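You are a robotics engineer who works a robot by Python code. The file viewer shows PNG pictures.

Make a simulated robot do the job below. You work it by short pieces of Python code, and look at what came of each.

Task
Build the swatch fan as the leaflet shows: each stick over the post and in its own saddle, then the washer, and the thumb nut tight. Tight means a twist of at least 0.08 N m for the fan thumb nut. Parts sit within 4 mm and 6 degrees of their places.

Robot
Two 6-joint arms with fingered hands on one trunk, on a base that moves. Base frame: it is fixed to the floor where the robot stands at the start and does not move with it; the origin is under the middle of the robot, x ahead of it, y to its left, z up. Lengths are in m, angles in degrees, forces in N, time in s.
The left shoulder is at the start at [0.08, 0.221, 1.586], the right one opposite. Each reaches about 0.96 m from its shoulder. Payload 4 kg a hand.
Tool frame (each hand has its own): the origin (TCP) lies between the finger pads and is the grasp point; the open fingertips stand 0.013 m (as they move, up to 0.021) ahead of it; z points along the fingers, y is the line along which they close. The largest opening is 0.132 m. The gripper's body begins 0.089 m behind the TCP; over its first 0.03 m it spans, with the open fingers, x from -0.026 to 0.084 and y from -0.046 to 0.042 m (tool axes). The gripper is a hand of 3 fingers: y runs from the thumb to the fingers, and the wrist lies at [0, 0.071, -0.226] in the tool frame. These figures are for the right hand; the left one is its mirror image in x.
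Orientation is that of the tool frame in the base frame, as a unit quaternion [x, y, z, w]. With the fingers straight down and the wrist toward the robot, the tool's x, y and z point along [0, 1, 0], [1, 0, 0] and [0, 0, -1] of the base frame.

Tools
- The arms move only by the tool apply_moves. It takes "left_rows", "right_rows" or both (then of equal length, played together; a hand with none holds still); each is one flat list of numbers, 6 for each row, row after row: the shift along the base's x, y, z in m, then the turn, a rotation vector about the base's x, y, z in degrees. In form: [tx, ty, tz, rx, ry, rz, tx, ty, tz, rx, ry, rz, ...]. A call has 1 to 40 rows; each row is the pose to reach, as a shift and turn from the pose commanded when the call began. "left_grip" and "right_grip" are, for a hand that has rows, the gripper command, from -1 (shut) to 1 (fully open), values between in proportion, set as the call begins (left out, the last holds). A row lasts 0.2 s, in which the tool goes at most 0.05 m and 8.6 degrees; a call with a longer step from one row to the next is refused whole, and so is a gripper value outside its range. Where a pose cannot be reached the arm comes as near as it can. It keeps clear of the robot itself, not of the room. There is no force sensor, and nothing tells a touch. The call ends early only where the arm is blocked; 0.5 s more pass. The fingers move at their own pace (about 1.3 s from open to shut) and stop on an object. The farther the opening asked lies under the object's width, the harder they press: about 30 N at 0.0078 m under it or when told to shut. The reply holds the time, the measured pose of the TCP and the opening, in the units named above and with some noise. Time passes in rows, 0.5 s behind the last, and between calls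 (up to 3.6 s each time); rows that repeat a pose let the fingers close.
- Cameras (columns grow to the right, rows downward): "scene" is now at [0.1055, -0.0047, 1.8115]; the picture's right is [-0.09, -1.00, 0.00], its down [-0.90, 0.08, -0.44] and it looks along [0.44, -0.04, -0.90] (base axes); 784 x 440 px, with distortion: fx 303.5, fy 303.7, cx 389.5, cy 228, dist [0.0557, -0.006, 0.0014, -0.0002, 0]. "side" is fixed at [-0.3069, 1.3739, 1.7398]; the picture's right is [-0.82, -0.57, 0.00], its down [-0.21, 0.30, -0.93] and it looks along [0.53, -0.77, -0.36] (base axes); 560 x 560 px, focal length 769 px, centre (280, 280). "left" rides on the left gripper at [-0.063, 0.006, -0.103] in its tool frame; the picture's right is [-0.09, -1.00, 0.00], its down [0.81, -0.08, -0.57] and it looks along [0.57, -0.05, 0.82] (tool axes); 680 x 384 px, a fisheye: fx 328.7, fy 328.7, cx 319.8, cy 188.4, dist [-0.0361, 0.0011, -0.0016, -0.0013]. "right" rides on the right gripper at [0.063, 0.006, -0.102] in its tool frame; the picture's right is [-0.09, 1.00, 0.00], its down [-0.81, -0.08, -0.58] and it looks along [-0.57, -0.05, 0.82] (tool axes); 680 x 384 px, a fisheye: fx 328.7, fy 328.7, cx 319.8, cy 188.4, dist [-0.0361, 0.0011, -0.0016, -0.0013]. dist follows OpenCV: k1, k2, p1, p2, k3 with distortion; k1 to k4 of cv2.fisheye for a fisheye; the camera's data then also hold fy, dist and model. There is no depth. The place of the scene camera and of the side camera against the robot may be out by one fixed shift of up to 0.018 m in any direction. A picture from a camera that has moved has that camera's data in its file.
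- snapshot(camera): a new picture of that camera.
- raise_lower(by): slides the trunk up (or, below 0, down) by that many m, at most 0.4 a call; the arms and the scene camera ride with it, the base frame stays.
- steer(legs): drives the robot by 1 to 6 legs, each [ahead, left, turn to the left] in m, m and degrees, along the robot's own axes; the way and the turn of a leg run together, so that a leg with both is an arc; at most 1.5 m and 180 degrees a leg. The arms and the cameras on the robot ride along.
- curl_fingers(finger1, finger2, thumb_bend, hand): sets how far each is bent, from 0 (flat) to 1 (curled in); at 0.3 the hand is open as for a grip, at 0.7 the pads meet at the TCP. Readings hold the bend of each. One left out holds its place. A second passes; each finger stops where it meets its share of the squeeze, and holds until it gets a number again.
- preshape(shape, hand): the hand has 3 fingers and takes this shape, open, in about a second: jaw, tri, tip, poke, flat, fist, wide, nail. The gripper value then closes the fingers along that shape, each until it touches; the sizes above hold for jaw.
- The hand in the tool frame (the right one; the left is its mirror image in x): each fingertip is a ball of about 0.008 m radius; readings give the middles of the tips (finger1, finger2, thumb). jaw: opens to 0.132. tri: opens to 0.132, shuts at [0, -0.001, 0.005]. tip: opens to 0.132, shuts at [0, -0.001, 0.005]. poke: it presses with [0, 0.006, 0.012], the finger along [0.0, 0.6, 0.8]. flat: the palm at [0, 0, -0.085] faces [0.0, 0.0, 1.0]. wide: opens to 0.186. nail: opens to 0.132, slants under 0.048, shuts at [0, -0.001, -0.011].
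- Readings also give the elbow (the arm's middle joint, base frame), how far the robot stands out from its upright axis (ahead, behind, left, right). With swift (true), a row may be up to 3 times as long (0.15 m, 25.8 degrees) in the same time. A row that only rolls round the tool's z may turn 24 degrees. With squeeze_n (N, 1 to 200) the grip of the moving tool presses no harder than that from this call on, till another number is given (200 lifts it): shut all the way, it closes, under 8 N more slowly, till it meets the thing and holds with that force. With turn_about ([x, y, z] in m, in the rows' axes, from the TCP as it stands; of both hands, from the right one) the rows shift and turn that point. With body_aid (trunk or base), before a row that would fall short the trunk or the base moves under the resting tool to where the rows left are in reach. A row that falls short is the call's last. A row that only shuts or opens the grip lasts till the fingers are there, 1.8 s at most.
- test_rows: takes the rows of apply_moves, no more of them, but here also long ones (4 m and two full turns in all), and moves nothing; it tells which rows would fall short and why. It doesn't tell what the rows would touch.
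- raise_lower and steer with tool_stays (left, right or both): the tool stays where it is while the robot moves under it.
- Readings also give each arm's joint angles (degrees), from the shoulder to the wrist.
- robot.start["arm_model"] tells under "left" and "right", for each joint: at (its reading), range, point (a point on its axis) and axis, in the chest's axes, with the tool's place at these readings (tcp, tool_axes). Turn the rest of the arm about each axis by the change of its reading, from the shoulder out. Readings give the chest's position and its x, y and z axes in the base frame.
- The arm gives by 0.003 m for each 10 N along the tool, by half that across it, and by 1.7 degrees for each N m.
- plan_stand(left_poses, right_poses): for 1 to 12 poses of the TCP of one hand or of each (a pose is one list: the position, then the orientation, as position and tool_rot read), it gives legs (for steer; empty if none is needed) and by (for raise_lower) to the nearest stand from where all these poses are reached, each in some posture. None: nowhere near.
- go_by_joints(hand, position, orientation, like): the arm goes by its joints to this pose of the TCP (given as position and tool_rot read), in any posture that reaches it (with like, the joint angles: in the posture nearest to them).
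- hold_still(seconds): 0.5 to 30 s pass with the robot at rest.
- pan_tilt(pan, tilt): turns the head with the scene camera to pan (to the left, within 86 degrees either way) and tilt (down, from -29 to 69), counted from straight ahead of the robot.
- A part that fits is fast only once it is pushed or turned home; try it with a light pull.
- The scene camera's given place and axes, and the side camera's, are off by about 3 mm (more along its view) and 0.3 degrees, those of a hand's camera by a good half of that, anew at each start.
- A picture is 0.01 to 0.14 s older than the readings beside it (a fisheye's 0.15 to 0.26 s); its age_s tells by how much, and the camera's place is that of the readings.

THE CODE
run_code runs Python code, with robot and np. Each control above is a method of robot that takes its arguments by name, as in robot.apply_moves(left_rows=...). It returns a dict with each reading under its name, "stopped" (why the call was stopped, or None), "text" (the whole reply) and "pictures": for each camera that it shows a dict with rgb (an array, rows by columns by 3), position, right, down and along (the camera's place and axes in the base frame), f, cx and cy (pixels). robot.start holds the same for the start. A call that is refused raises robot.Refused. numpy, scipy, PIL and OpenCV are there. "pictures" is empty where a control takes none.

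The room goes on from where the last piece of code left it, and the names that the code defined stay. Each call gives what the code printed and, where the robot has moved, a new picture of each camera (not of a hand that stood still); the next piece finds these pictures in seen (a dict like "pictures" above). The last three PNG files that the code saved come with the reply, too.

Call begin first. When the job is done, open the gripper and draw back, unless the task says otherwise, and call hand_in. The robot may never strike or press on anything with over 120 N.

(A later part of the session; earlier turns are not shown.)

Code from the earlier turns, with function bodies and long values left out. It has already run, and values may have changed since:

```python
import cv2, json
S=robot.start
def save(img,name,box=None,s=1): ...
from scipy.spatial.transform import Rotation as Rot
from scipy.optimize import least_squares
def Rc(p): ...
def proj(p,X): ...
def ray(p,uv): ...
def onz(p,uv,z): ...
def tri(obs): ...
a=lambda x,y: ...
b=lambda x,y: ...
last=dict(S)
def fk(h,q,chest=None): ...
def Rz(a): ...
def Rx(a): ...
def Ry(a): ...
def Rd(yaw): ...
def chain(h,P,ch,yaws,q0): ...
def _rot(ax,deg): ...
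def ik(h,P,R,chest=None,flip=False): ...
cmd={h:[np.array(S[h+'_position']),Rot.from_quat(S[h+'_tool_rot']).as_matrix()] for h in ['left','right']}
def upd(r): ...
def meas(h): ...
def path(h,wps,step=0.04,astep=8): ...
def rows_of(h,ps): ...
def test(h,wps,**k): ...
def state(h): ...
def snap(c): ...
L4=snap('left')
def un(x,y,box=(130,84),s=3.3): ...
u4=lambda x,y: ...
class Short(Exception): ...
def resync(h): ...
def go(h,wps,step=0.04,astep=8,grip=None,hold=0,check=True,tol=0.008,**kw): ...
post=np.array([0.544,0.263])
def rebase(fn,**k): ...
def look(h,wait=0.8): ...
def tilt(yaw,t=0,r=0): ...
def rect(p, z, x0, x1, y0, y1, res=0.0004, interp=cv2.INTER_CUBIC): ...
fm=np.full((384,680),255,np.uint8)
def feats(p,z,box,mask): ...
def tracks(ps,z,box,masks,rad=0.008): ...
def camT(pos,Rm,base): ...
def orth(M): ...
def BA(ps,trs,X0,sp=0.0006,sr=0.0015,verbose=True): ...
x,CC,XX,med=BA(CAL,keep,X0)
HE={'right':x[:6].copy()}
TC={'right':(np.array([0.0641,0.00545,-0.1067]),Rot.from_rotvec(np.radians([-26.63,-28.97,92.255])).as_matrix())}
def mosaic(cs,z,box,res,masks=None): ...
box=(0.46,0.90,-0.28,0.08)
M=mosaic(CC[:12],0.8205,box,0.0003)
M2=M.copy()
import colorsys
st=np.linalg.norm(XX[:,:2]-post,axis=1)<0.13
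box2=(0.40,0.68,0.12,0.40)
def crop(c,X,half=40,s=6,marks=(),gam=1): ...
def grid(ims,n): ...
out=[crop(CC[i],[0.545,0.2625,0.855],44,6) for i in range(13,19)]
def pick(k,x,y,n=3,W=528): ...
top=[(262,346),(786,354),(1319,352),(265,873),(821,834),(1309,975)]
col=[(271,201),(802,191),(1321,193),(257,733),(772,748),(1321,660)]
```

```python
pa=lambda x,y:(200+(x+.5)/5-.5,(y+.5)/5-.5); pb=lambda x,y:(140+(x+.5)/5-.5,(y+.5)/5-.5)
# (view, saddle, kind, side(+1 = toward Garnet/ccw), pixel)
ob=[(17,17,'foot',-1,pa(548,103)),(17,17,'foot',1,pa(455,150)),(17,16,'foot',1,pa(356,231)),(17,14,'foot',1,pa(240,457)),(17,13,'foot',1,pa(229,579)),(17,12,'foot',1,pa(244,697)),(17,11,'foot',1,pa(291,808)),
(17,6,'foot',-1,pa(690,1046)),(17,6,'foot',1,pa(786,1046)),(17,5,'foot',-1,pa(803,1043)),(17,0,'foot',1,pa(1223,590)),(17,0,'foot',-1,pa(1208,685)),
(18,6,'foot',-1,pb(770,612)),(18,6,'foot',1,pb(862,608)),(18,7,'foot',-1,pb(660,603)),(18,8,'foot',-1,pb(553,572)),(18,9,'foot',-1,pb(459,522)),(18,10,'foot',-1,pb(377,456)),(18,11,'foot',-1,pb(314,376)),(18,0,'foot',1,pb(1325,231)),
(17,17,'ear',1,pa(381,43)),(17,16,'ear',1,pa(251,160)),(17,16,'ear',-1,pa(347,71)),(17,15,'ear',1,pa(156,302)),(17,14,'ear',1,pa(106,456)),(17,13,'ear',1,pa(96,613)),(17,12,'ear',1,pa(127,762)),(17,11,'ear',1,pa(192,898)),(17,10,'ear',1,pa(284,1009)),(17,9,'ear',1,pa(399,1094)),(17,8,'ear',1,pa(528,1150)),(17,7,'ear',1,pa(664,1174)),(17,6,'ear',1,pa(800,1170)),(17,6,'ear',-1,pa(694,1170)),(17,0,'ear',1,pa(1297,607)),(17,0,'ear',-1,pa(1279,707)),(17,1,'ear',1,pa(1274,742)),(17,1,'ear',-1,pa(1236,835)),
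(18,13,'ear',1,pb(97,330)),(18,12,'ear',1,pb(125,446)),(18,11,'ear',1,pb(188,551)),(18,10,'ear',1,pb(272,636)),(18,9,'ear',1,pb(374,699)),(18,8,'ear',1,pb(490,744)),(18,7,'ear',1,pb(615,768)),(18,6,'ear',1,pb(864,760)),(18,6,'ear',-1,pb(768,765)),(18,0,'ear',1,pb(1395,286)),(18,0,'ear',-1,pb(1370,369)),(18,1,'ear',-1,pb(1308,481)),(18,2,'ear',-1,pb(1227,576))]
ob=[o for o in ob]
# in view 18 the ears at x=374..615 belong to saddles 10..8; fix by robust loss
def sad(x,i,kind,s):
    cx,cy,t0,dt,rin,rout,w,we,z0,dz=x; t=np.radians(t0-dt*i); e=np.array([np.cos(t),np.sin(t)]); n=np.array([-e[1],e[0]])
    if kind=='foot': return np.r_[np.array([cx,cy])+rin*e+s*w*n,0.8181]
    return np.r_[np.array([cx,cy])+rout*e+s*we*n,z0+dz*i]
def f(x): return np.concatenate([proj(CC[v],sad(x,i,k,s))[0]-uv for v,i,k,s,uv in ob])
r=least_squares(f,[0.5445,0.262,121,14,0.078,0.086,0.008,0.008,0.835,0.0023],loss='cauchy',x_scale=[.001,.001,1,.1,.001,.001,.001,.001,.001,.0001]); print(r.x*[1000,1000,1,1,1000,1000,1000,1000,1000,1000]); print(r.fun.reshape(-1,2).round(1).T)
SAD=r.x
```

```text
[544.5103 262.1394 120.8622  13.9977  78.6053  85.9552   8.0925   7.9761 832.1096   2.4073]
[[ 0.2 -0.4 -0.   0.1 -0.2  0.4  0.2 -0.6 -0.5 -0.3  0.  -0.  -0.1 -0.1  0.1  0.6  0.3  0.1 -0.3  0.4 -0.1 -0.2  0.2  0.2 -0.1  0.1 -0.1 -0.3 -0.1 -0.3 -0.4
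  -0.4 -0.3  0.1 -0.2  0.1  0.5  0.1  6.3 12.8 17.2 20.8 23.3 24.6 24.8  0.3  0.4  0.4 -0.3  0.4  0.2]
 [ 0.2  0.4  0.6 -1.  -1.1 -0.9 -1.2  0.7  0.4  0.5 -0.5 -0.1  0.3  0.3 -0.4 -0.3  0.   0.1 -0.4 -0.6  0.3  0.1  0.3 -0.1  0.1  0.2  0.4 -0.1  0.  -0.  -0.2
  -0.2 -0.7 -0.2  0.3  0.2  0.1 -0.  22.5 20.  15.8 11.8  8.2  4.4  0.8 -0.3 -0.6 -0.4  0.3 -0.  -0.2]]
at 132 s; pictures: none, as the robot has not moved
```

```python
go('right',[([0.52,0.30,0.95],Rd(200))])
upd(robot.preshape(shape='tip',hand='right'))
def toolcam(p,h='right'): return camT(TC[h][0],TC[h][1],p)
def ballpts(c,C,r=0.008):
    d=C-c['position']; L=np.linalg.norm(d); d/=L; e1=np.cross(d,[0,1,0]); e1/=np.linalg.norm(e1); e2=np.cross(d,e1); t=np.radians(np.arange(0,360,10))
    return C-d*r*r/L+np.sqrt(1-(r/L)**2)*r*(np.outer(np.cos(t),e1)+np.outer(np.sin(t),e2))
ims=[]
for g in [-0.5,-0.7]:
    go('right',[tuple(cmd['right'])],grip=g,hold=5); p=look('right'); c=toolcam(p); print(p['tips'])
    ims.append(crop(c,[0,0,0.004],75,6,[(ballpts(c,T),(255,0,0)) for T in p['tips']],0.7)[0])
save(np.hstack(ims),'a.png')
```

```text
[[ 0.0122  0.0249  0.0046]
 [-0.0121  0.0246  0.0057]
 [ 0.0002 -0.0248  0.0045]]
[[ 0.0121  0.0185  0.0061]
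 [-0.0112  0.0186  0.0059]
 [ 0.0005 -0.0196  0.0038]]
at 142 s; pictures: scene, right, side, a.png
```

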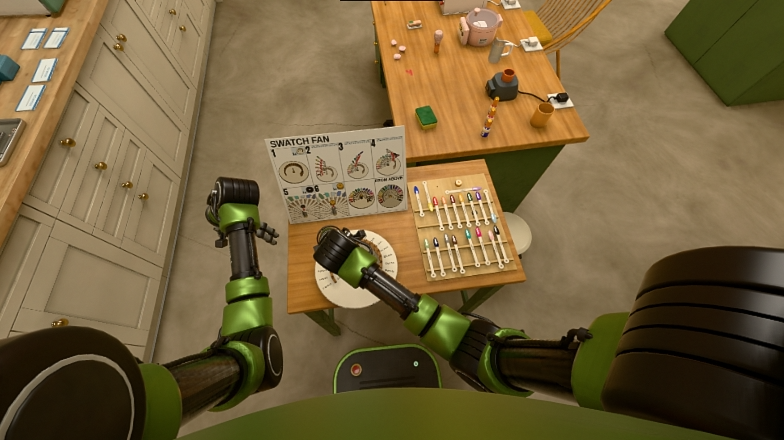

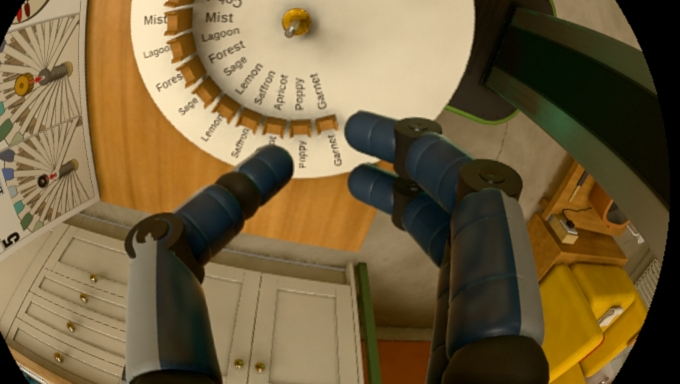

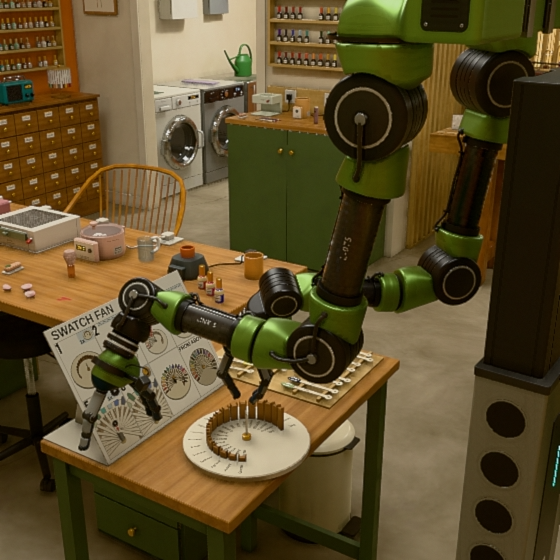

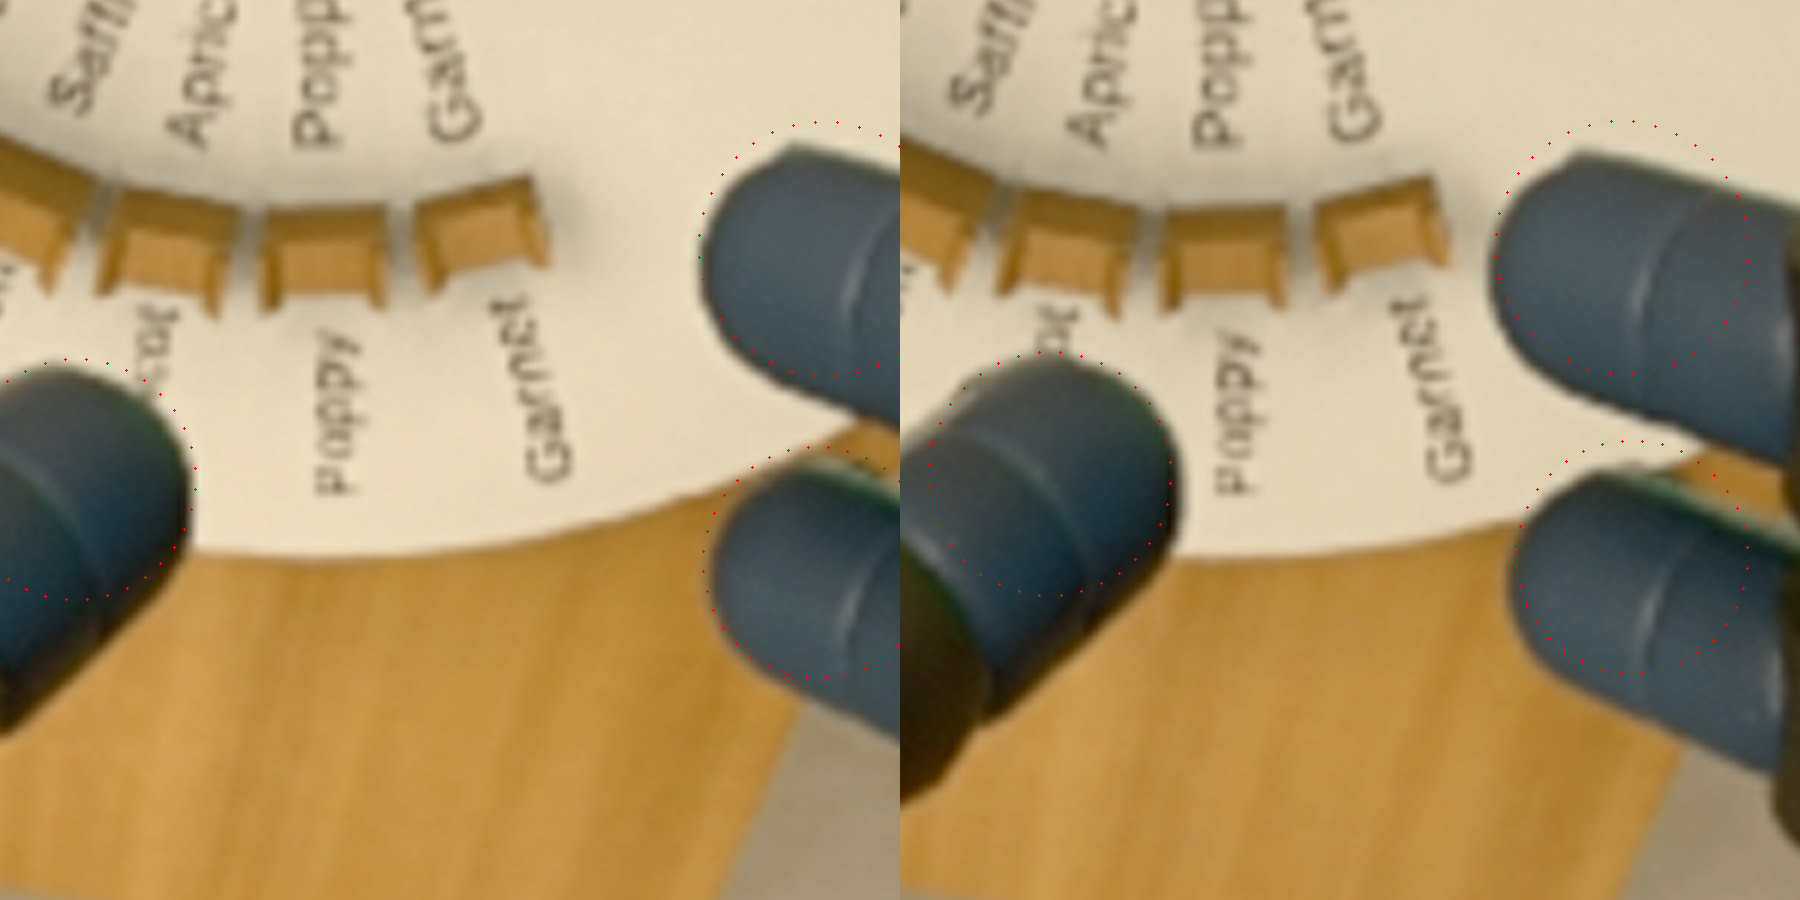

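```python
def est(p):
    # best tool pose from the corrected camera pose and the reading
    h=p['hand']; he=HE[h]; Rg=orth(Rc(p).T); cp=p['position']+Rg@he[:3]; cR=Rg@Rot.from_rotvec(he[3:]).as_matrix()
    R1=cR@TC[h][1].T; Pm,Rm=p['meas']; R=Rot.from_matrix([R1,Rm]).mean([2,1]).as_matrix()
    return 0.5*(cp-R@TC[h][0]+Pm),R
def cam_at(p,P,R): h=p['hand']; return camT(P+R@TC[h][0],R@TC[h][1],p)
def recentre(p):
    P,R=est(p); h=p['hand']; d=P-cmd[h][0]; cmd[h]=[P,R]; return d
recentre(p)
pd_=np.array([0.584,-0.811]); C0=SAD[:2]
Ps=np.r_[C0-(0.1336+0.020+0.008)*pd_,0.86]
go('right',[([*Ps[:2],0.94],Rd(216)),(Ps,Rd(216))],grip=-0.85)
p=look('right'); print(recentre(p)*1000); c=cam_at(p,*est(p))
t=np.radians(np.arange(0,360,2)); rim=np.c_[C0[0]+0.1336*np.cos(t),C0[1]+0.1336*np.sin(t),np.full(len(t),0.8181)]
save(crop(c,[*(C0-0.13*pd_),0.818],100,4,[(rim,(255,0,0)),(rim-[0,0,0.012],(0,0,255))])[0],'a.png'); state('right')
```

```text
[-0.9976  0.2468  1.2564]
right P [0.4495 0.3934 0.8618] dP [ 0.3617 -0.0438  0.5436] dR [-0.0626  0.0615 -0.0302] w 0.0092 q [-62.3, 10.2, 0.0, 68.3, -24.2, -44.4, -141.5]
at 144 s; pictures: scene, right, side, a.png
```

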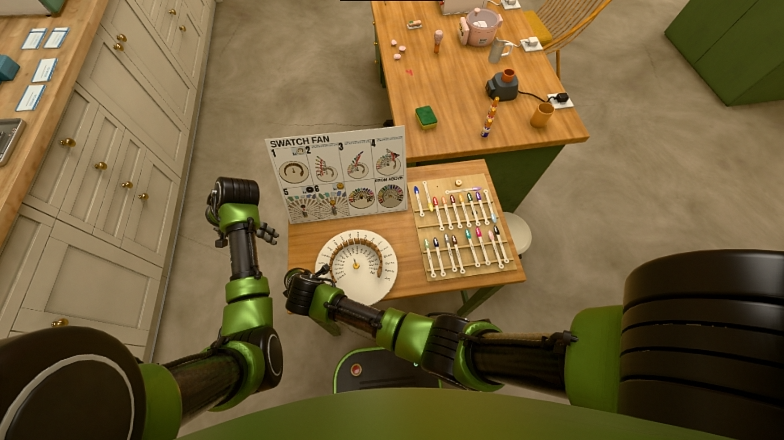

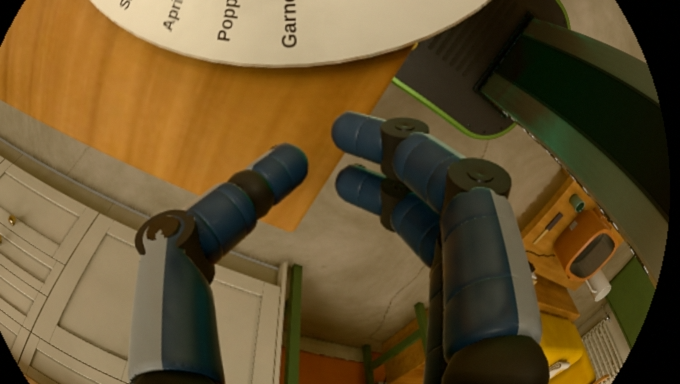

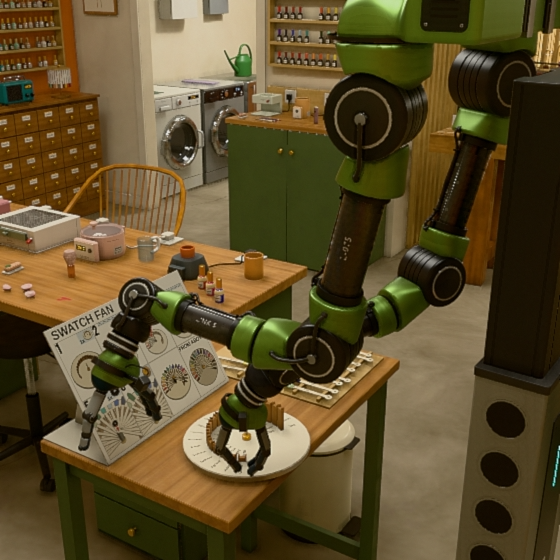

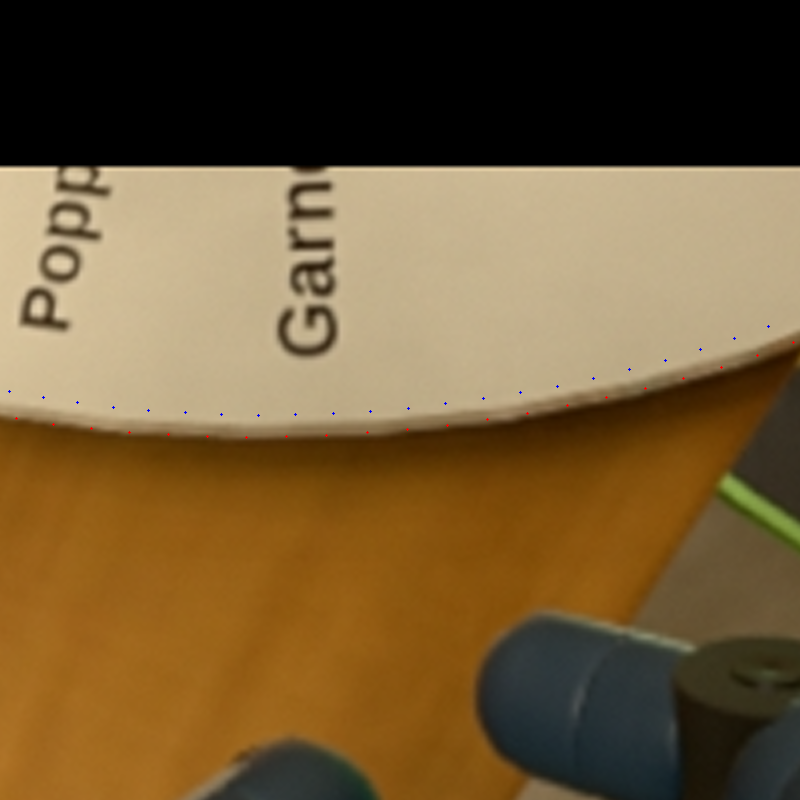

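```python
def sweep(cs,box,zs,res=0.0004,sig=6):
    sc_=[]
    for z in zs:
        L=[]
        for c in cs:
            im,uv=rect(c,z,*box,res=res); m=cv2.remap(fm,uv[...,0],uv[...,1],cv2.INTER_NEAREST)>0
            if m.mean()<0.99: continue
            g=im.astype(np.float32).mean(2); g=cv2.GaussianBlur(g,(0,0),1)-cv2.GaussianBlur(g,(0,0),sig); g-=g.mean(); L.append(g.ravel()/np.linalg.norm(g))
        L=np.array(L); n=len(L); sc_.append(((L@L.T).sum()-n)/max(n*n-n,1))
    k=int(np.argmax(sc_)); return round(zs[k],4),round(sc_[k],2),n
zs=np.arange(0.800,0.826,0.0003)
print('table',sweep(CC,(0.58,0.68,0.06,0.11),zs),sweep(CC,(0.68,0.72,0.2,0.35),zs),sweep(CC,(0.87,0.92,-0.2,0.0),zs))
print('knot',sweep(CC[:12],(0.815,0.845,-0.07,-0.04),zs))
print('tray',sweep(CC[:12],(0.535,0.565,-0.11,-0.095),zs),sweep(CC[:12],(0.675,0.70,-0.01,0.03),zs))
print('rail',sweep(CC[:12],(0.664,0.678,-0.01,0.03),zs),sweep(CC[:12],(0.575,0.592,-0.11,-0.095),zs))
print('lilac',sweep(CC[:12],(0.80,0.815,-0.16,-0.13),zs),'garnet',sweep(CC[:12],(0.70,0.735,-0.104,-0.098),zs))
print('nut',sweep(CC[:12],(0.834,0.846,-0.141,-0.129),np.arange(0.81,0.835,0.0003)))
```

```text
table (np.float64(0.8015), np.float32(0.83), 4) (np.float64(0.812), np.float32(0.91), 3) (np.float64(0.8078), np.float32(0.41), 2)
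knot (np.float64(0.809), np.float32(0.81), 8)
tray (np.float64(0.8084), np.float32(0.83), 6) (np.float64(0.8144), np.float32(0.48), 7)
rail (np.float64(0.8171), np.float32(0.88), 9) (np.float64(0.8174), np.float32(0.96), 7)
lilac (np.float64(0.8105), np.float32(0.64), 7) garnet (np.float64(0.8204), np.float32(0.8), 11)
nut (np.float64(0.8205), np.float32(0.86), 8)
at 144 s; pictures: none, as the robot has not moved
```

```python
Rp=Rd(216); Pp=Ps-0.012*Rp[:,1]; Pp[2]=0.8235
go('right',[([*Pp[:2],0.84],Rp),(Pp,Rp)],step=0.01)
p0=look('right'); print(recentre(p0)*1000,p0['tips'])
go('right',[(Pp+np.r_[pd_*0.012,0],Rp)],step=0.002)
p1=look('right'); print((est(p1)[0]-cmd['right'][0])*1000,p1['tips'])
save(np.hstack([crop(cam_at(q,*est(q)),[*(C0-0.12*pd_),0.818],100,4,[(rim,(255,0,0))])[0] for q in (p0,p1)]),'a.png')
```

```text
[ 0.0708  0.4198 -1.0053] [[ 0.0117  0.0131  0.0052]
 [-0.0127  0.0124  0.005 ]
 [ 0.0009 -0.0144  0.0036]]
[-0.4758  2.8119  1.0407] [[ 0.0117  0.0131  0.0052]
 [-0.0127  0.0124  0.005 ]
 [ 0.0009 -0.0144  0.0036]]
at 149 s; pictures: scene, right, side, a.png
```

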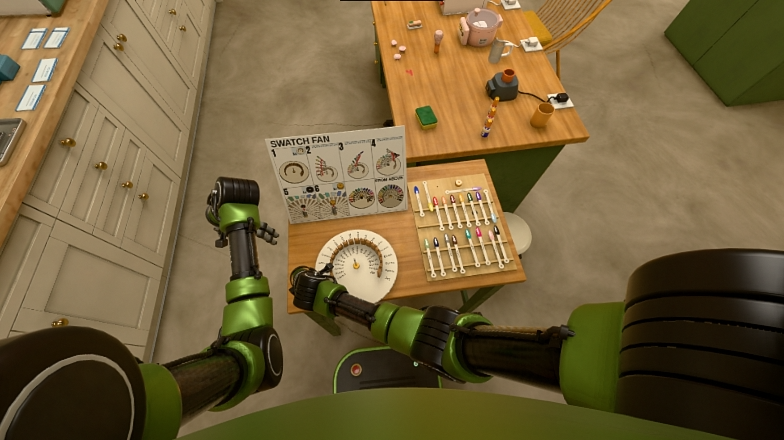

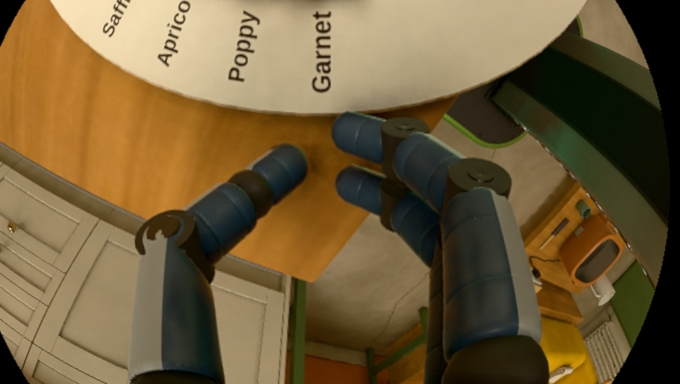

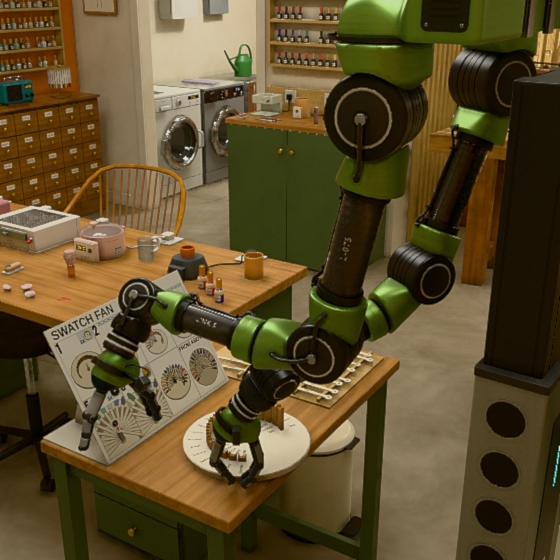

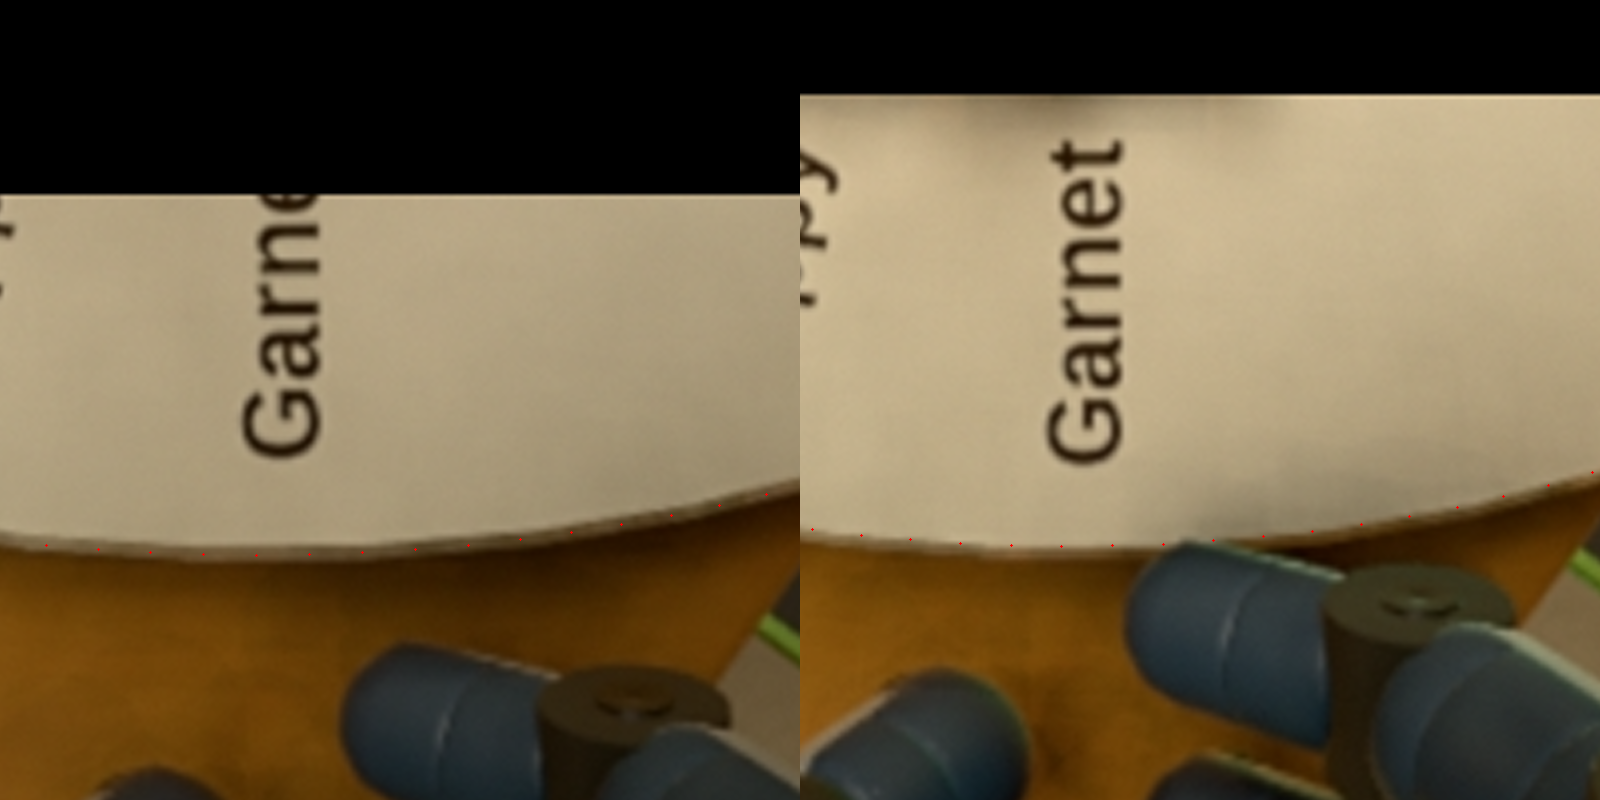

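```python
go('right',[(Pp-np.r_[pd_*0.004,0],Rp)],step=0.006)
go('right',[([*(Pp[:2]-pd_*0.004),0.93],Rp),([0.54,0.2,0.94],Rd(160)),([0.62,-0.05,0.92],Rd(100))],grip=-0.62)
r=rebase(robot.raise_lower,by=-0.05)
from scipy.ndimage import map_coordinates
def W_(x,y): return np.array([0.90-y*0.0003,0.08-x*0.0003])
ST={'Garnet':((614,807),(592,374)),'Poppy':((401,818),(379,383)),'Apricot':((508,812),(486,378)),'Saffron':((720,801),(698,366)),'Forest':((827,795),(804,361)),'Iris':((933,790),(910,356)),
'Mist':((1017,364),(1025,802)),'Sage':((217,1360),(195,926)),'Ink':((323,1355),(301,921)),'Pebble':((453,1315),(430,881)),'Cocoa':((535,1343),(513,909)),'Lagoon':((712,1284),(681,850)),
'Fuchsia':((826,1272),(804,838)),'Blush':((960,1321),(938,886)),'Jet':((1032,1266),(1013,831)),'Cobalt':((194,613),(194,195)),'Lemon':((312,165),(319,586)),'Lilac':((561,322),(990,312))}
ST={k:(W_(*v[0]),np.degrees(np.arctan2(*(W_(*v[1])-W_(*v[0]))[::-1]))) for k,v in ST.items()}
NAMES='Garnet Poppy Apricot Saffron Lemon Sage Forest Lagoon Mist Cobalt Ink Iris Lilac Fuchsia Blush Cocoa Pebble Jet'.split()
for n in NAMES: print(n,ST[n][0],round(ST[n][1],1))
def ev(t): return np.array([np.cos(np.radians(t)),np.sin(np.radians(t)),0])
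GX=0.048
n='Garnet'; Pg=np.r_[ST[n][0],0.8241]+GX*ev(ST[n][1]); Rg=Rd(ST[n][1]+90)
go('right',[(Pg+[0,0,0.045],Rg),(Pg+[0,0,0.02],Rg)])
p=look('right'); print(recentre(p)*1000,p['tips']); save(p['rgb'],'a.png',(200,0,460,260),4)
```

```text
Garnet [ 0.6579 -0.1042] 2.9
Poppy [ 0.6546 -0.0403] 2.9
Apricot [ 0.6564 -0.0724] 2.9
Saffron [ 0.6597 -0.136 ] 2.9
Lemon [ 0.8505 -0.0136] -179.0
Sage [0.492  0.0149] 2.9
Forest [ 0.6615 -0.1681] 3.0
Lagoon [ 0.5148 -0.1336] 4.1
Mist [ 0.7908 -0.2251] -179.0
Cobalt [0.7161 0.0218] 0.0
Ink [ 0.4935 -0.0169] 2.9
Iris [ 0.663  -0.1999] 3.0
Lilac [ 0.8034 -0.0883] -88.7
Fuchsia [ 0.5184 -0.1678] 2.9
Blush [ 0.5037 -0.208 ] 2.9
Cocoa [ 0.4971 -0.0805] 2.9
Pebble [ 0.5055 -0.0559] 3.0
Jet [ 0.5202 -0.2296] 2.5
[1.6047 1.1562 0.8969] [[ 0.012   0.0206  0.0055]
 [-0.012   0.0213  0.0058]
 [ 0.     -0.0219  0.004 ]]
at 159 s; pictures: scene, right, left, side, a.png
```

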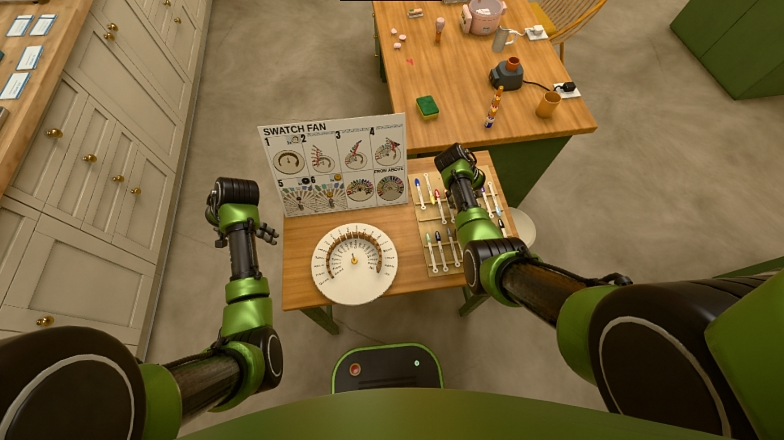

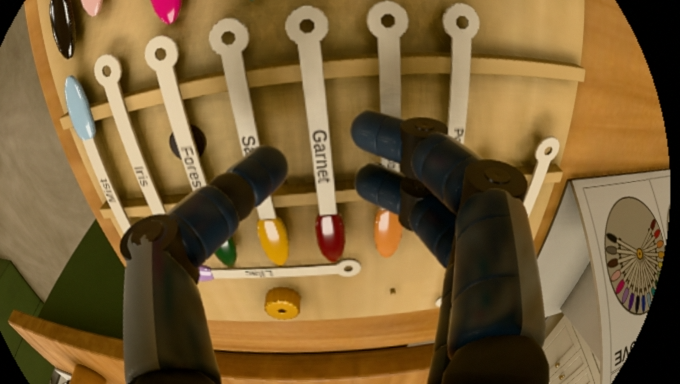

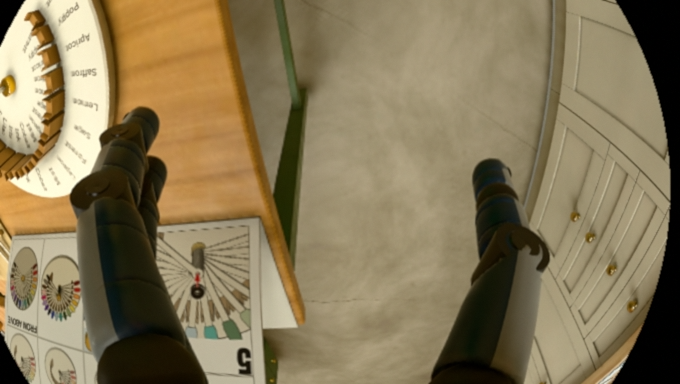

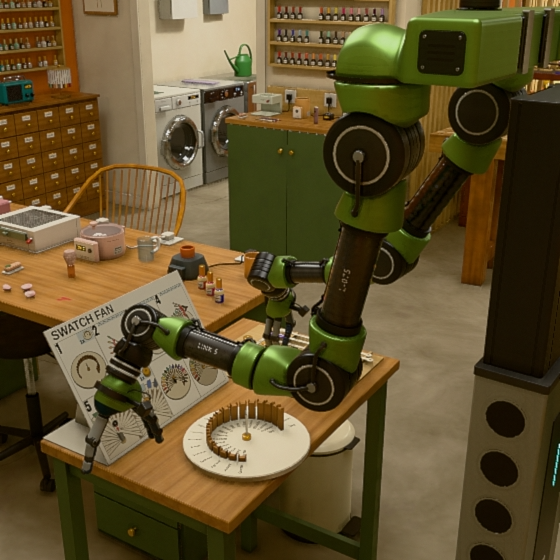

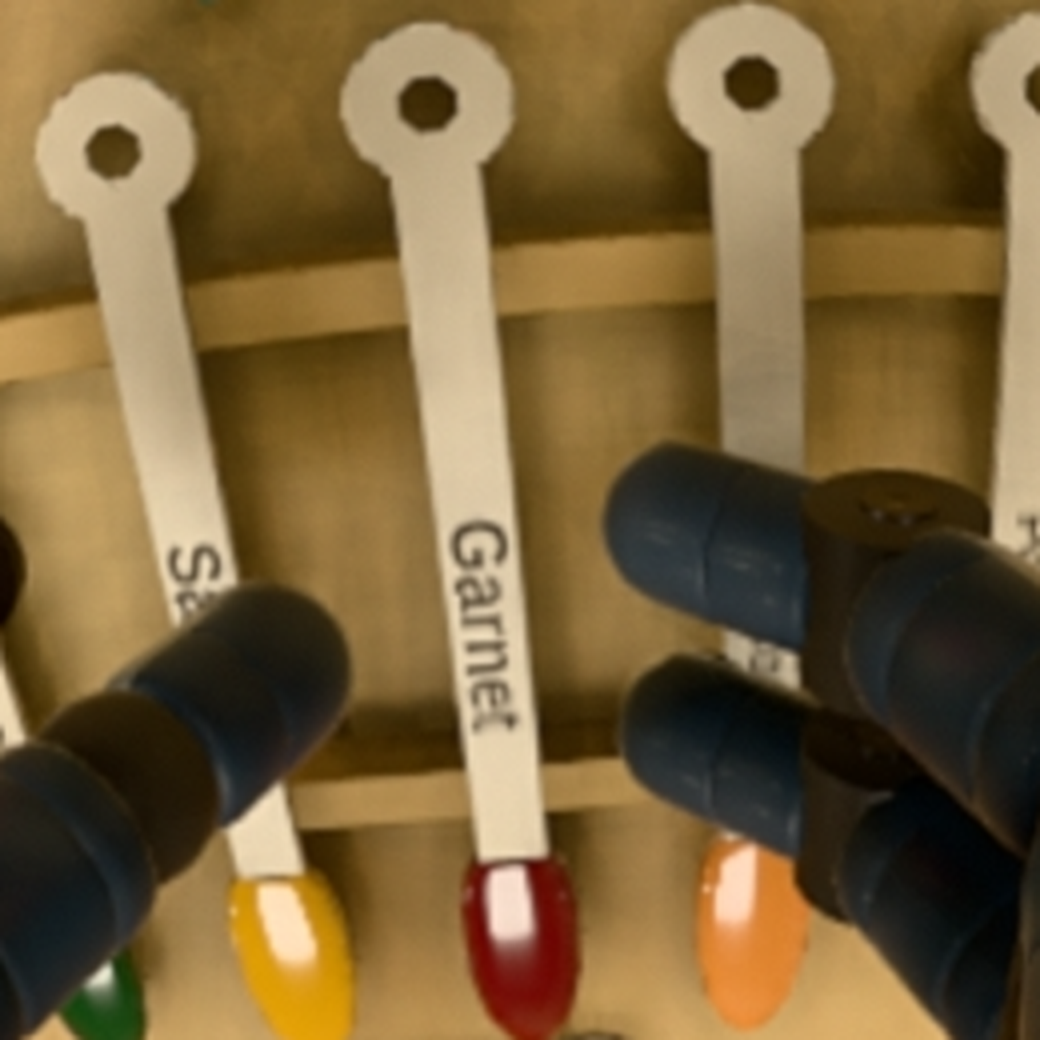

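```python
def onx(c,uv,x):
    d=ray(c,uv); t=(x-c['position'][0])/d[:,0]; return c['position']+d*t[:,None]
c=toolcam(p)
print('pin1',onx(c,[(425,128)],0.0205)*1000,'pin mid',onx(c,[(495,175)],0.0215)*1000,'thumb mid',onx(c,[(147,232)],0.0095)*1000)
print('pin1 at 9mm opening',onx(toolcam(p1),[(404,126)],0.0205)*1000,p1['tips'][0]*1000)
# left-camera profile from before (tip shape), in the right tool frame
pl=dict(L4); Pl=np.array([0.5339,0.0848,1.0133]); Rl=Rz(-70)@Ry(-40)@Rd(-90)
c0=S['pictures']['left']; P0=np.array(S['left_position']); R00=Rot.from_quat(S['left_tool_rot']).as_matrix()
tl=R00.T@(c0['position']-P0); rl=R00.T@Rc(c0).T
Pr=np.array([0.5603,0.0188,1.0025]); Rr=Rd(178)
cl=camT(Rr.T@(Pl+Rl@tl-Pr),Rr.T@Rl@rl,c0)
def pf(x,y): return (190+(879-x+.5)/4-.5,150+(559-(y-560)+.5)/4-.5)
print('finger: ball',onx(cl,[pf(478,1040)],-0.012)*1000,'knuckle',onx(cl,[pf(590,957)],-0.0205)*1000,'nail',onx(cl,[pf(465,1104),pf(522,1080)],-0.015)*1000,'front',onx(cl,[pf(427,1040)],-0.012)*1000)
print('thumb: ball',onx(cl,[pf(255,962)],0)*1000,'knuckle',onx(cl,[pf(200,835)],0)*1000,'nail',onx(cl,[pf(238,1022),pf(203,1000)],0)*1000)
```

```text
pin1 [[ 20.5     34.6729 -16.0488]] pin mid [[ 21.5     44.811  -46.0658]] thumb mid [[  9.5    -50.5258 -43.7162]]
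pin1 at 9mm opening [[ 20.5     28.3049 -13.777 ]] [11.7 13.1  5.2]
finger: ball [[-12.      21.8551   4.419 ]] knuckle [[-20.5     38.0825 -11.5709]] nail [[-15.      21.9453  12.5504]
 [-15.      29.4594   7.5688]] front [[-12.      14.5884   5.8652]]
thumb: ball [[  0.     -19.3868   3.4147]] knuckle [[  0.     -30.1741 -14.9725]] nail [[  0.     -21.9939  13.5817]
 [  0.     -28.5658  11.2326]]
at 159 s; pictures: none, as the robot has not moved
```

```python
TH_=0.0024
def stick_model(ro,ri,w,smax=0.09):
    pts=[];nr=[];kind=[]
    for t in np.radians(np.arange(50,311,7.5)): n=np.array([np.cos(t),np.sin(t),0]); pts.append(ro*n); nr.append(n); kind.append(0)
    for t in np.radians(np.arange(0,360,15)): n=np.array([np.cos(t),np.sin(t),0]); pts.append(ri*n); nr.append(-n); kind.append(1)
    for s in np.arange(0.011,smax,0.0015):
        for sg in (1,-1): pts.append([s,sg*w,0]); nr.append([0,sg,0]); kind.append(2)
    return np.array(pts,float),np.array(nr,float),np.array(kind)
def edges(img,uv,nv,rng=4,pol=-1,thr=6):
    s=np.arange(-rng-1,rng+1.01,0.25); q=uv[:,None]+nv[:,None]*s[None,:,None]
    pr=map_coordinates(img,[q[...,1],q[...,0]],order=3,mode='nearest',prefilter=True)
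    g=(pr[:,4:]-pr[:,:-4]); g=np.abs(g) if pol==0 else g*pol; ss=s[2:-2]; gw=g*np.exp(-0.5*(ss/(rng*1.2))**2); k=gw.argmax(1); out=np.zeros(len(uv)); ok=np.zeros(len(uv),bool)
    for i,j in enumerate(k):
        if 2<=j<len(ss)-2 and g[i,j]>thr:
            lo,hi=max(0,j-5),min(len(ss),j+6); w=np.maximum(g[i,lo:hi]-0.4*g[i,j],0); out[i]=(w*ss[lo:hi]).sum()/w.sum(); ok[i]=True
    ok&=(uv[:,1]>2)&(uv[:,1]<381)
    return out,ok
def spose(x):  # hole centre on the mid plane, yaw, pitch, roll (deg)
    return x[:3],Rz(x[3])@Ry(x[4])@Rx(x[5])
DIM=[0.0082,0.0028,0.0045]
def fit_stick(c,x0,sig=(.003,.003,.002,3,2,0.01),dims=None,free_dims=False,smax=0.09,rngs=(8,4,2.5),skip=None,Rb=np.eye(3)):
    img=c['rgb'][...,2].astype(float); x0=np.array(x0,float); z=np.r_[x0,DIM if dims is None else dims]; z0=z.copy()
    sg=np.r_[sig,[0.001 if free_dims else 1e-6]*3]
    def pts(z):
        M,N,K=stick_model(*z[6:9],smax); P,R=spose(z); R=Rb@R
        X=M@R.T+P; Nw=N@R.T; face=((c['position']-X)*Nw).sum(1)>0
        return X+np.outer(np.where(face,-1,1)*TH_/2,R[:,2]),Nw,K,M
    for rng in rngs:
        X,Nw,K,M=pts(z); uv=proj(c,X); Tn=np.cross(Nw,(Rb@spose(z)[1])[:,2]); tv=proj(c,X+Tn*1e-4)-uv; nv=np.c_[-tv[:,1],tv[:,0]]; nv/=np.linalg.norm(nv,axis=1,keepdims=True)
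        nv*=np.sign(((proj(c,X+Nw*1e-4)-uv)*nv).sum(1))[:,None]
        d,ok=edges(img,uv,nv,rng)
        if skip: ok&=~((M[:,0]>skip[0])&(M[:,0]<skip[1]))
        tgt=uv+nv*d[:,None]
        def f(y):
            r=((proj(c,pts(z0+y*sg)[0])-tgt)*nv).sum(1)[ok]/0.3
            return np.r_[np.sign(r)*np.sqrt(2*np.log1p(r*r/2)*(1 if rng<5 else 1)),y]
        r=least_squares(f,(z-z0)/sg,diff_step=None); z=z0+r.x*sg
    res=((proj(c,pts(z)[0])-tgt)*nv).sum(1)
    return z,dict(n=[int((ok&(K==k)&(abs(res)<0.7)).sum()) for k in range(3)],rms=round(float(np.median(abs(res[ok]))),2),X=pts(z)[0])
c=cam_at(p,*est(p))
for n in ['Garnet','Apricot','Saffron']:
    z,inf=fit_stick(c,[*ST[n][0],0.8191,ST[n][1],0,0],sig=(.003,.003,1e-6,3,1e-3,1e-3),free_dims=True); print(n,z[:3]*1000,z[3:6],z[6:]*1000,inf['n'],inf['rms'])
for i in (7,8,9,10,11):
    z,inf=fit_stick(CC[i],[*ST['Garnet'][0],0.8191,2.9,0,0],sig=(.003,.003,1e-6,3,1e-3,1e-3),free_dims=True); print(i,z[:3]*1000,z[3:6],z[6:]*1000,inf['n'],inf['rms'])
```

```text
Garnet [ 657.7679 -103.8752  819.1   ] [ 3.0464  0.     -0.    ] [8.364  2.9786 4.3996] [35, 24, 106] 0.15
Apricot [656.0506 -71.7705 819.1   ] [ 3.1207 -0.     -0.    ] [8.2482 3.0066 4.3826] [30, 24, 55] 0.17
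Saffron [ 659.5014 -136.0691  819.1   ] [3.0024 0.     0.    ] [8.2188 3.0977 4.1097] [28, 21, 71] 0.19
7 [ 658.3921 -104.1673  819.1   ] [ 2.943 -0.    -0.   ] [8.1479 2.9738 4.2877] [35, 24, 105] 0.12
8 [ 658.2821 -104.3328  819.1   ] [ 2.9262 -0.      0.    ] [8.0889 3.191  4.0817] [34, 23, 106] 0.13
9 [ 658.1646 -104.1692  819.1   ] [2.8998 0.     0.    ] [8.2422 2.8894 4.3997] [35, 24, 106] 0.1
10 [ 658.353  -104.2142  819.1   ] [ 2.9384 -0.      0.    ] [8.2373 2.8988 4.3614] [35, 24, 106] 0.13
11 [ 658.0485 -104.2002  819.1   ] [ 2.9403  0.     -0.    ] [8.2726 2.8118 4.4988] [35, 24, 106] 0.12
at 159 s; pictures: none, as the robot has not moved
```

```python
def fit_stick(c,x0,sig=(.003,.003,.002,3,2,0.01),dims=None,free_dims=False,smax=0.09,rngs=(8,4,2.5),skip=None,Rb=np.eye(3),pol=-1,thr=6):
    # pose = centre of the hole on the TOP face
    img=c['rgb'][...,2].astype(float); x0=np.array(x0,float); z=np.r_[x0,DIM if dims is None else dims]; z0=z.copy()
    sg=np.r_[sig,[0.001 if free_dims else 1e-6]*3]
    def pts(z):
        M,N,K=stick_model(*z[6:9],smax); P,R=spose(z); R=Rb@R
        return M@R.T+P,N@R.T,K,M
    for rng in rngs:
        X,Nw,K,M=pts(z); uv=proj(c,X); Tn=np.cross(Nw,(Rb@spose(z)[1])[:,2]); tv=proj(c,X+Tn*1e-4)-uv; nv=np.c_[-tv[:,1],tv[:,0]]; nv/=np.linalg.norm(nv,axis=1,keepdims=True)
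        nv*=np.sign(((proj(c,X+Nw*1e-4)-uv)*nv).sum(1))[:,None]
        d,ok=edges(img,uv,nv,rng,pol,thr)
        if skip: ok&=~((M[:,0]>skip[0])&(M[:,0]<skip[1]))
        tgt=uv+nv*d[:,None]; s0=0.3 if rng<5 else 1.0
        def f(y):
            r=((proj(c,pts(z0+y*sg)[0])-tgt)*nv).sum(1)[ok]/s0
            return np.r_[np.sign(r)*np.sqrt(2*np.log1p(r*r/2)),y]
        r=least_squares(f,(z-z0)/sg); z=z0+r.x*sg
    res=((proj(c,pts(z)[0])-tgt)*nv).sum(1)
    return z,dict(n=[int((ok&(K==k)&(abs(res)<0.7)).sum()) for k in range(3)],rms=round(float(np.median(abs(res[ok]))),2),X=pts(z)[0])
ZT=0.8203
for n in ['Garnet','Apricot','Saffron']:
    z,inf=fit_stick(c,[*ST[n][0],ZT,ST[n][1],0,0],sig=(.003,.003,1e-6,3,1e-3,1e-3),free_dims=True); print(n,z[:3]*1000,z[3:6],z[6:]*1000,inf['n'],inf['rms'])
for i in (7,8,9,10,11):
    z,inf=fit_stick(CC[i],[*ST['Garnet'][0],ZT,2.9,0,0],sig=(.003,.003,1e-6,3,1e-3,1e-3),free_dims=True); print(i,z[:3]*1000,z[3:6],z[6:]*1000,inf['n'],inf['rms'])
for i,n in ((1,'Pebble'),(1,'Ink'),(5,'Lagoon'),(5,'Cocoa')):
    z,inf=fit_stick(CC[i],[*ST[n][0],ZT,2.9,0,0],sig=(.003,.003,1e-6,3,1e-3,1e-3),free_dims=True); print(i,z[:3]*1000,z[3:6],z[6:]*1000,inf['n'],inf['rms'])
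```

```text
Garnet [ 657.6444 -103.8471  820.3   ] [ 3.032  0.    -0.   ] [8.3766 2.8631 4.419 ] [34, 24, 106] 0.13
Apricot [655.9366 -71.9585 820.3   ] [ 3.1044 -0.      0.    ] [8.3627 2.8071 4.5657] [29, 24, 53] 0.17
Saffron [ 659.397  -135.7786  820.3   ] [3.0284 0.     0.    ] [8.4085 2.8815 4.4202] [30, 24, 73] 0.14
7 [ 658.1244 -104.4531  820.3   ] [ 2.9493 -0.     -0.    ] [8.3763 2.6956 4.5477] [35, 24, 105] 0.1
8 [ 658.0322 -103.8945  820.3   ] [ 2.9262  0.     -0.    ] [8.3983 2.8463 4.533 ] [35, 24, 106] 0.1
9 [ 658.0015 -104.304   820.3   ] [ 2.9138 -0.      0.    ] [8.3044 2.7217 4.5084] [35, 24, 106] 0.08
10 [ 658.0378 -104.3683  820.3   ] [ 2.9427 -0.     -0.    ] [8.3598 2.6905 4.4966] [35, 24, 106] 0.13
11 [ 658.1458 -104.1956  820.3   ] [ 2.9414 -0.      0.    ] [8.3017 2.7179 4.4993] [35, 24, 106] 0.12
1 [505.443  -55.8006 820.3   ] [ 3.0448 -0.     -0.    ] [8.3688 2.7695 4.4734] [35, 24, 106] 0.11
1 [493.4196 -16.8038 820.3   ] [3.0879 0.     0.    ] [8.4039 2.8124 4.4836] [17, 24, 106] 0.11
5 [ 514.7959 -133.6576  820.3   ] [ 4.1783 -0.     -0.    ] [8.2819 2.6631 4.5164] [35, 24, 106] 0.13
5 [496.9682 -80.7729 820.3   ] [3.0646 0.     0.    ] [8.2811 2.7538 4.5071] [35, 24, 106] 0.12
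at 159 s; pictures: none, as the robot has not moved
```

```python
DIM=[0.00836,0.00277,0.0045]
def gw(w): return -1+2*w/0.132
def in_tool(P,R,X): return R.T@(np.array(X)-P)
def hover_fit(n,zt=ZT,pitch=0,smax=0.09):
    p=look('right'); recentre(p); c=cam_at(p,*cmd['right'])
    z,inf=fit_stick(c,[*ST[n][0],zt,ST[n][1],pitch,0],sig=(.003,.003,0.0005,3,0.3 if pitch==0 else 2,1e-3),smax=smax)
    print(n,'fit',z[:3]*1000,z[3:5],inf['n'],inf['rms']); return p,c,z,inf
YOFF=-0.0005; ZB=0.0047
def grasp_pose(z,gx=GX):
    P,R=spose(z); Rt=R@Rd(90); G=P+R@[gx,0,-TH_/2]
    return G-Rt@[0,YOFF,ZB],Rt
go('right',[tuple(cmd['right'])],grip=gw(0.014),hold=3)
p,c,z,inf=hover_fit('Garnet'); print(p['tips'],last['right_gripper_width'])
Pg,Rg=grasp_pose(z); go('right',[(Pg+[0,0,0.012],Rg),(Pg,Rg)],step=0.005)
p=look('right'); print((est(p)[0]-Pg)*1000)
RT=Rd(90).T   # stick frame -> tool frame for a nominal grasp
def hand_fit(p,x0=None,**k):
    if x0 is None: x0=[GX,YOFF,ZB-TH_/2,0,0,0]
    k.setdefault('smax',0.03); k.setdefault('sig',(.002,.002,.001,3,2,3))
    return fit_stick(toolcam(p),x0,Rb=RT,**k)
zh,inf=hand_fit(p,smax=0.09); print('in tool',zh[:3]*1000,zh[3:6],inf['n'],inf['rms'])
save(crop(toolcam(p),[0.015,0,0.004],125,4,[(inf['X'],(255,0,0))])[0],'a.png')
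```

```text
Garnet fit [ 657.7288 -103.8918  819.8933] [3.0264 0.4276] [35, 24, 106] 0.16
[[ 0.0119  0.0152  0.0047]
 [-0.0126  0.0148  0.0058]
 [ 0.     -0.0158  0.0043]] 0.014
[ 0.3711 -0.1194 -1.4101]
in tool [47.6647 -0.411   1.8136] [0.0613 1.7653 0.6542] [35, 22, 105] 0.19
at 163 s; pictures: scene, right, side, a.png
```

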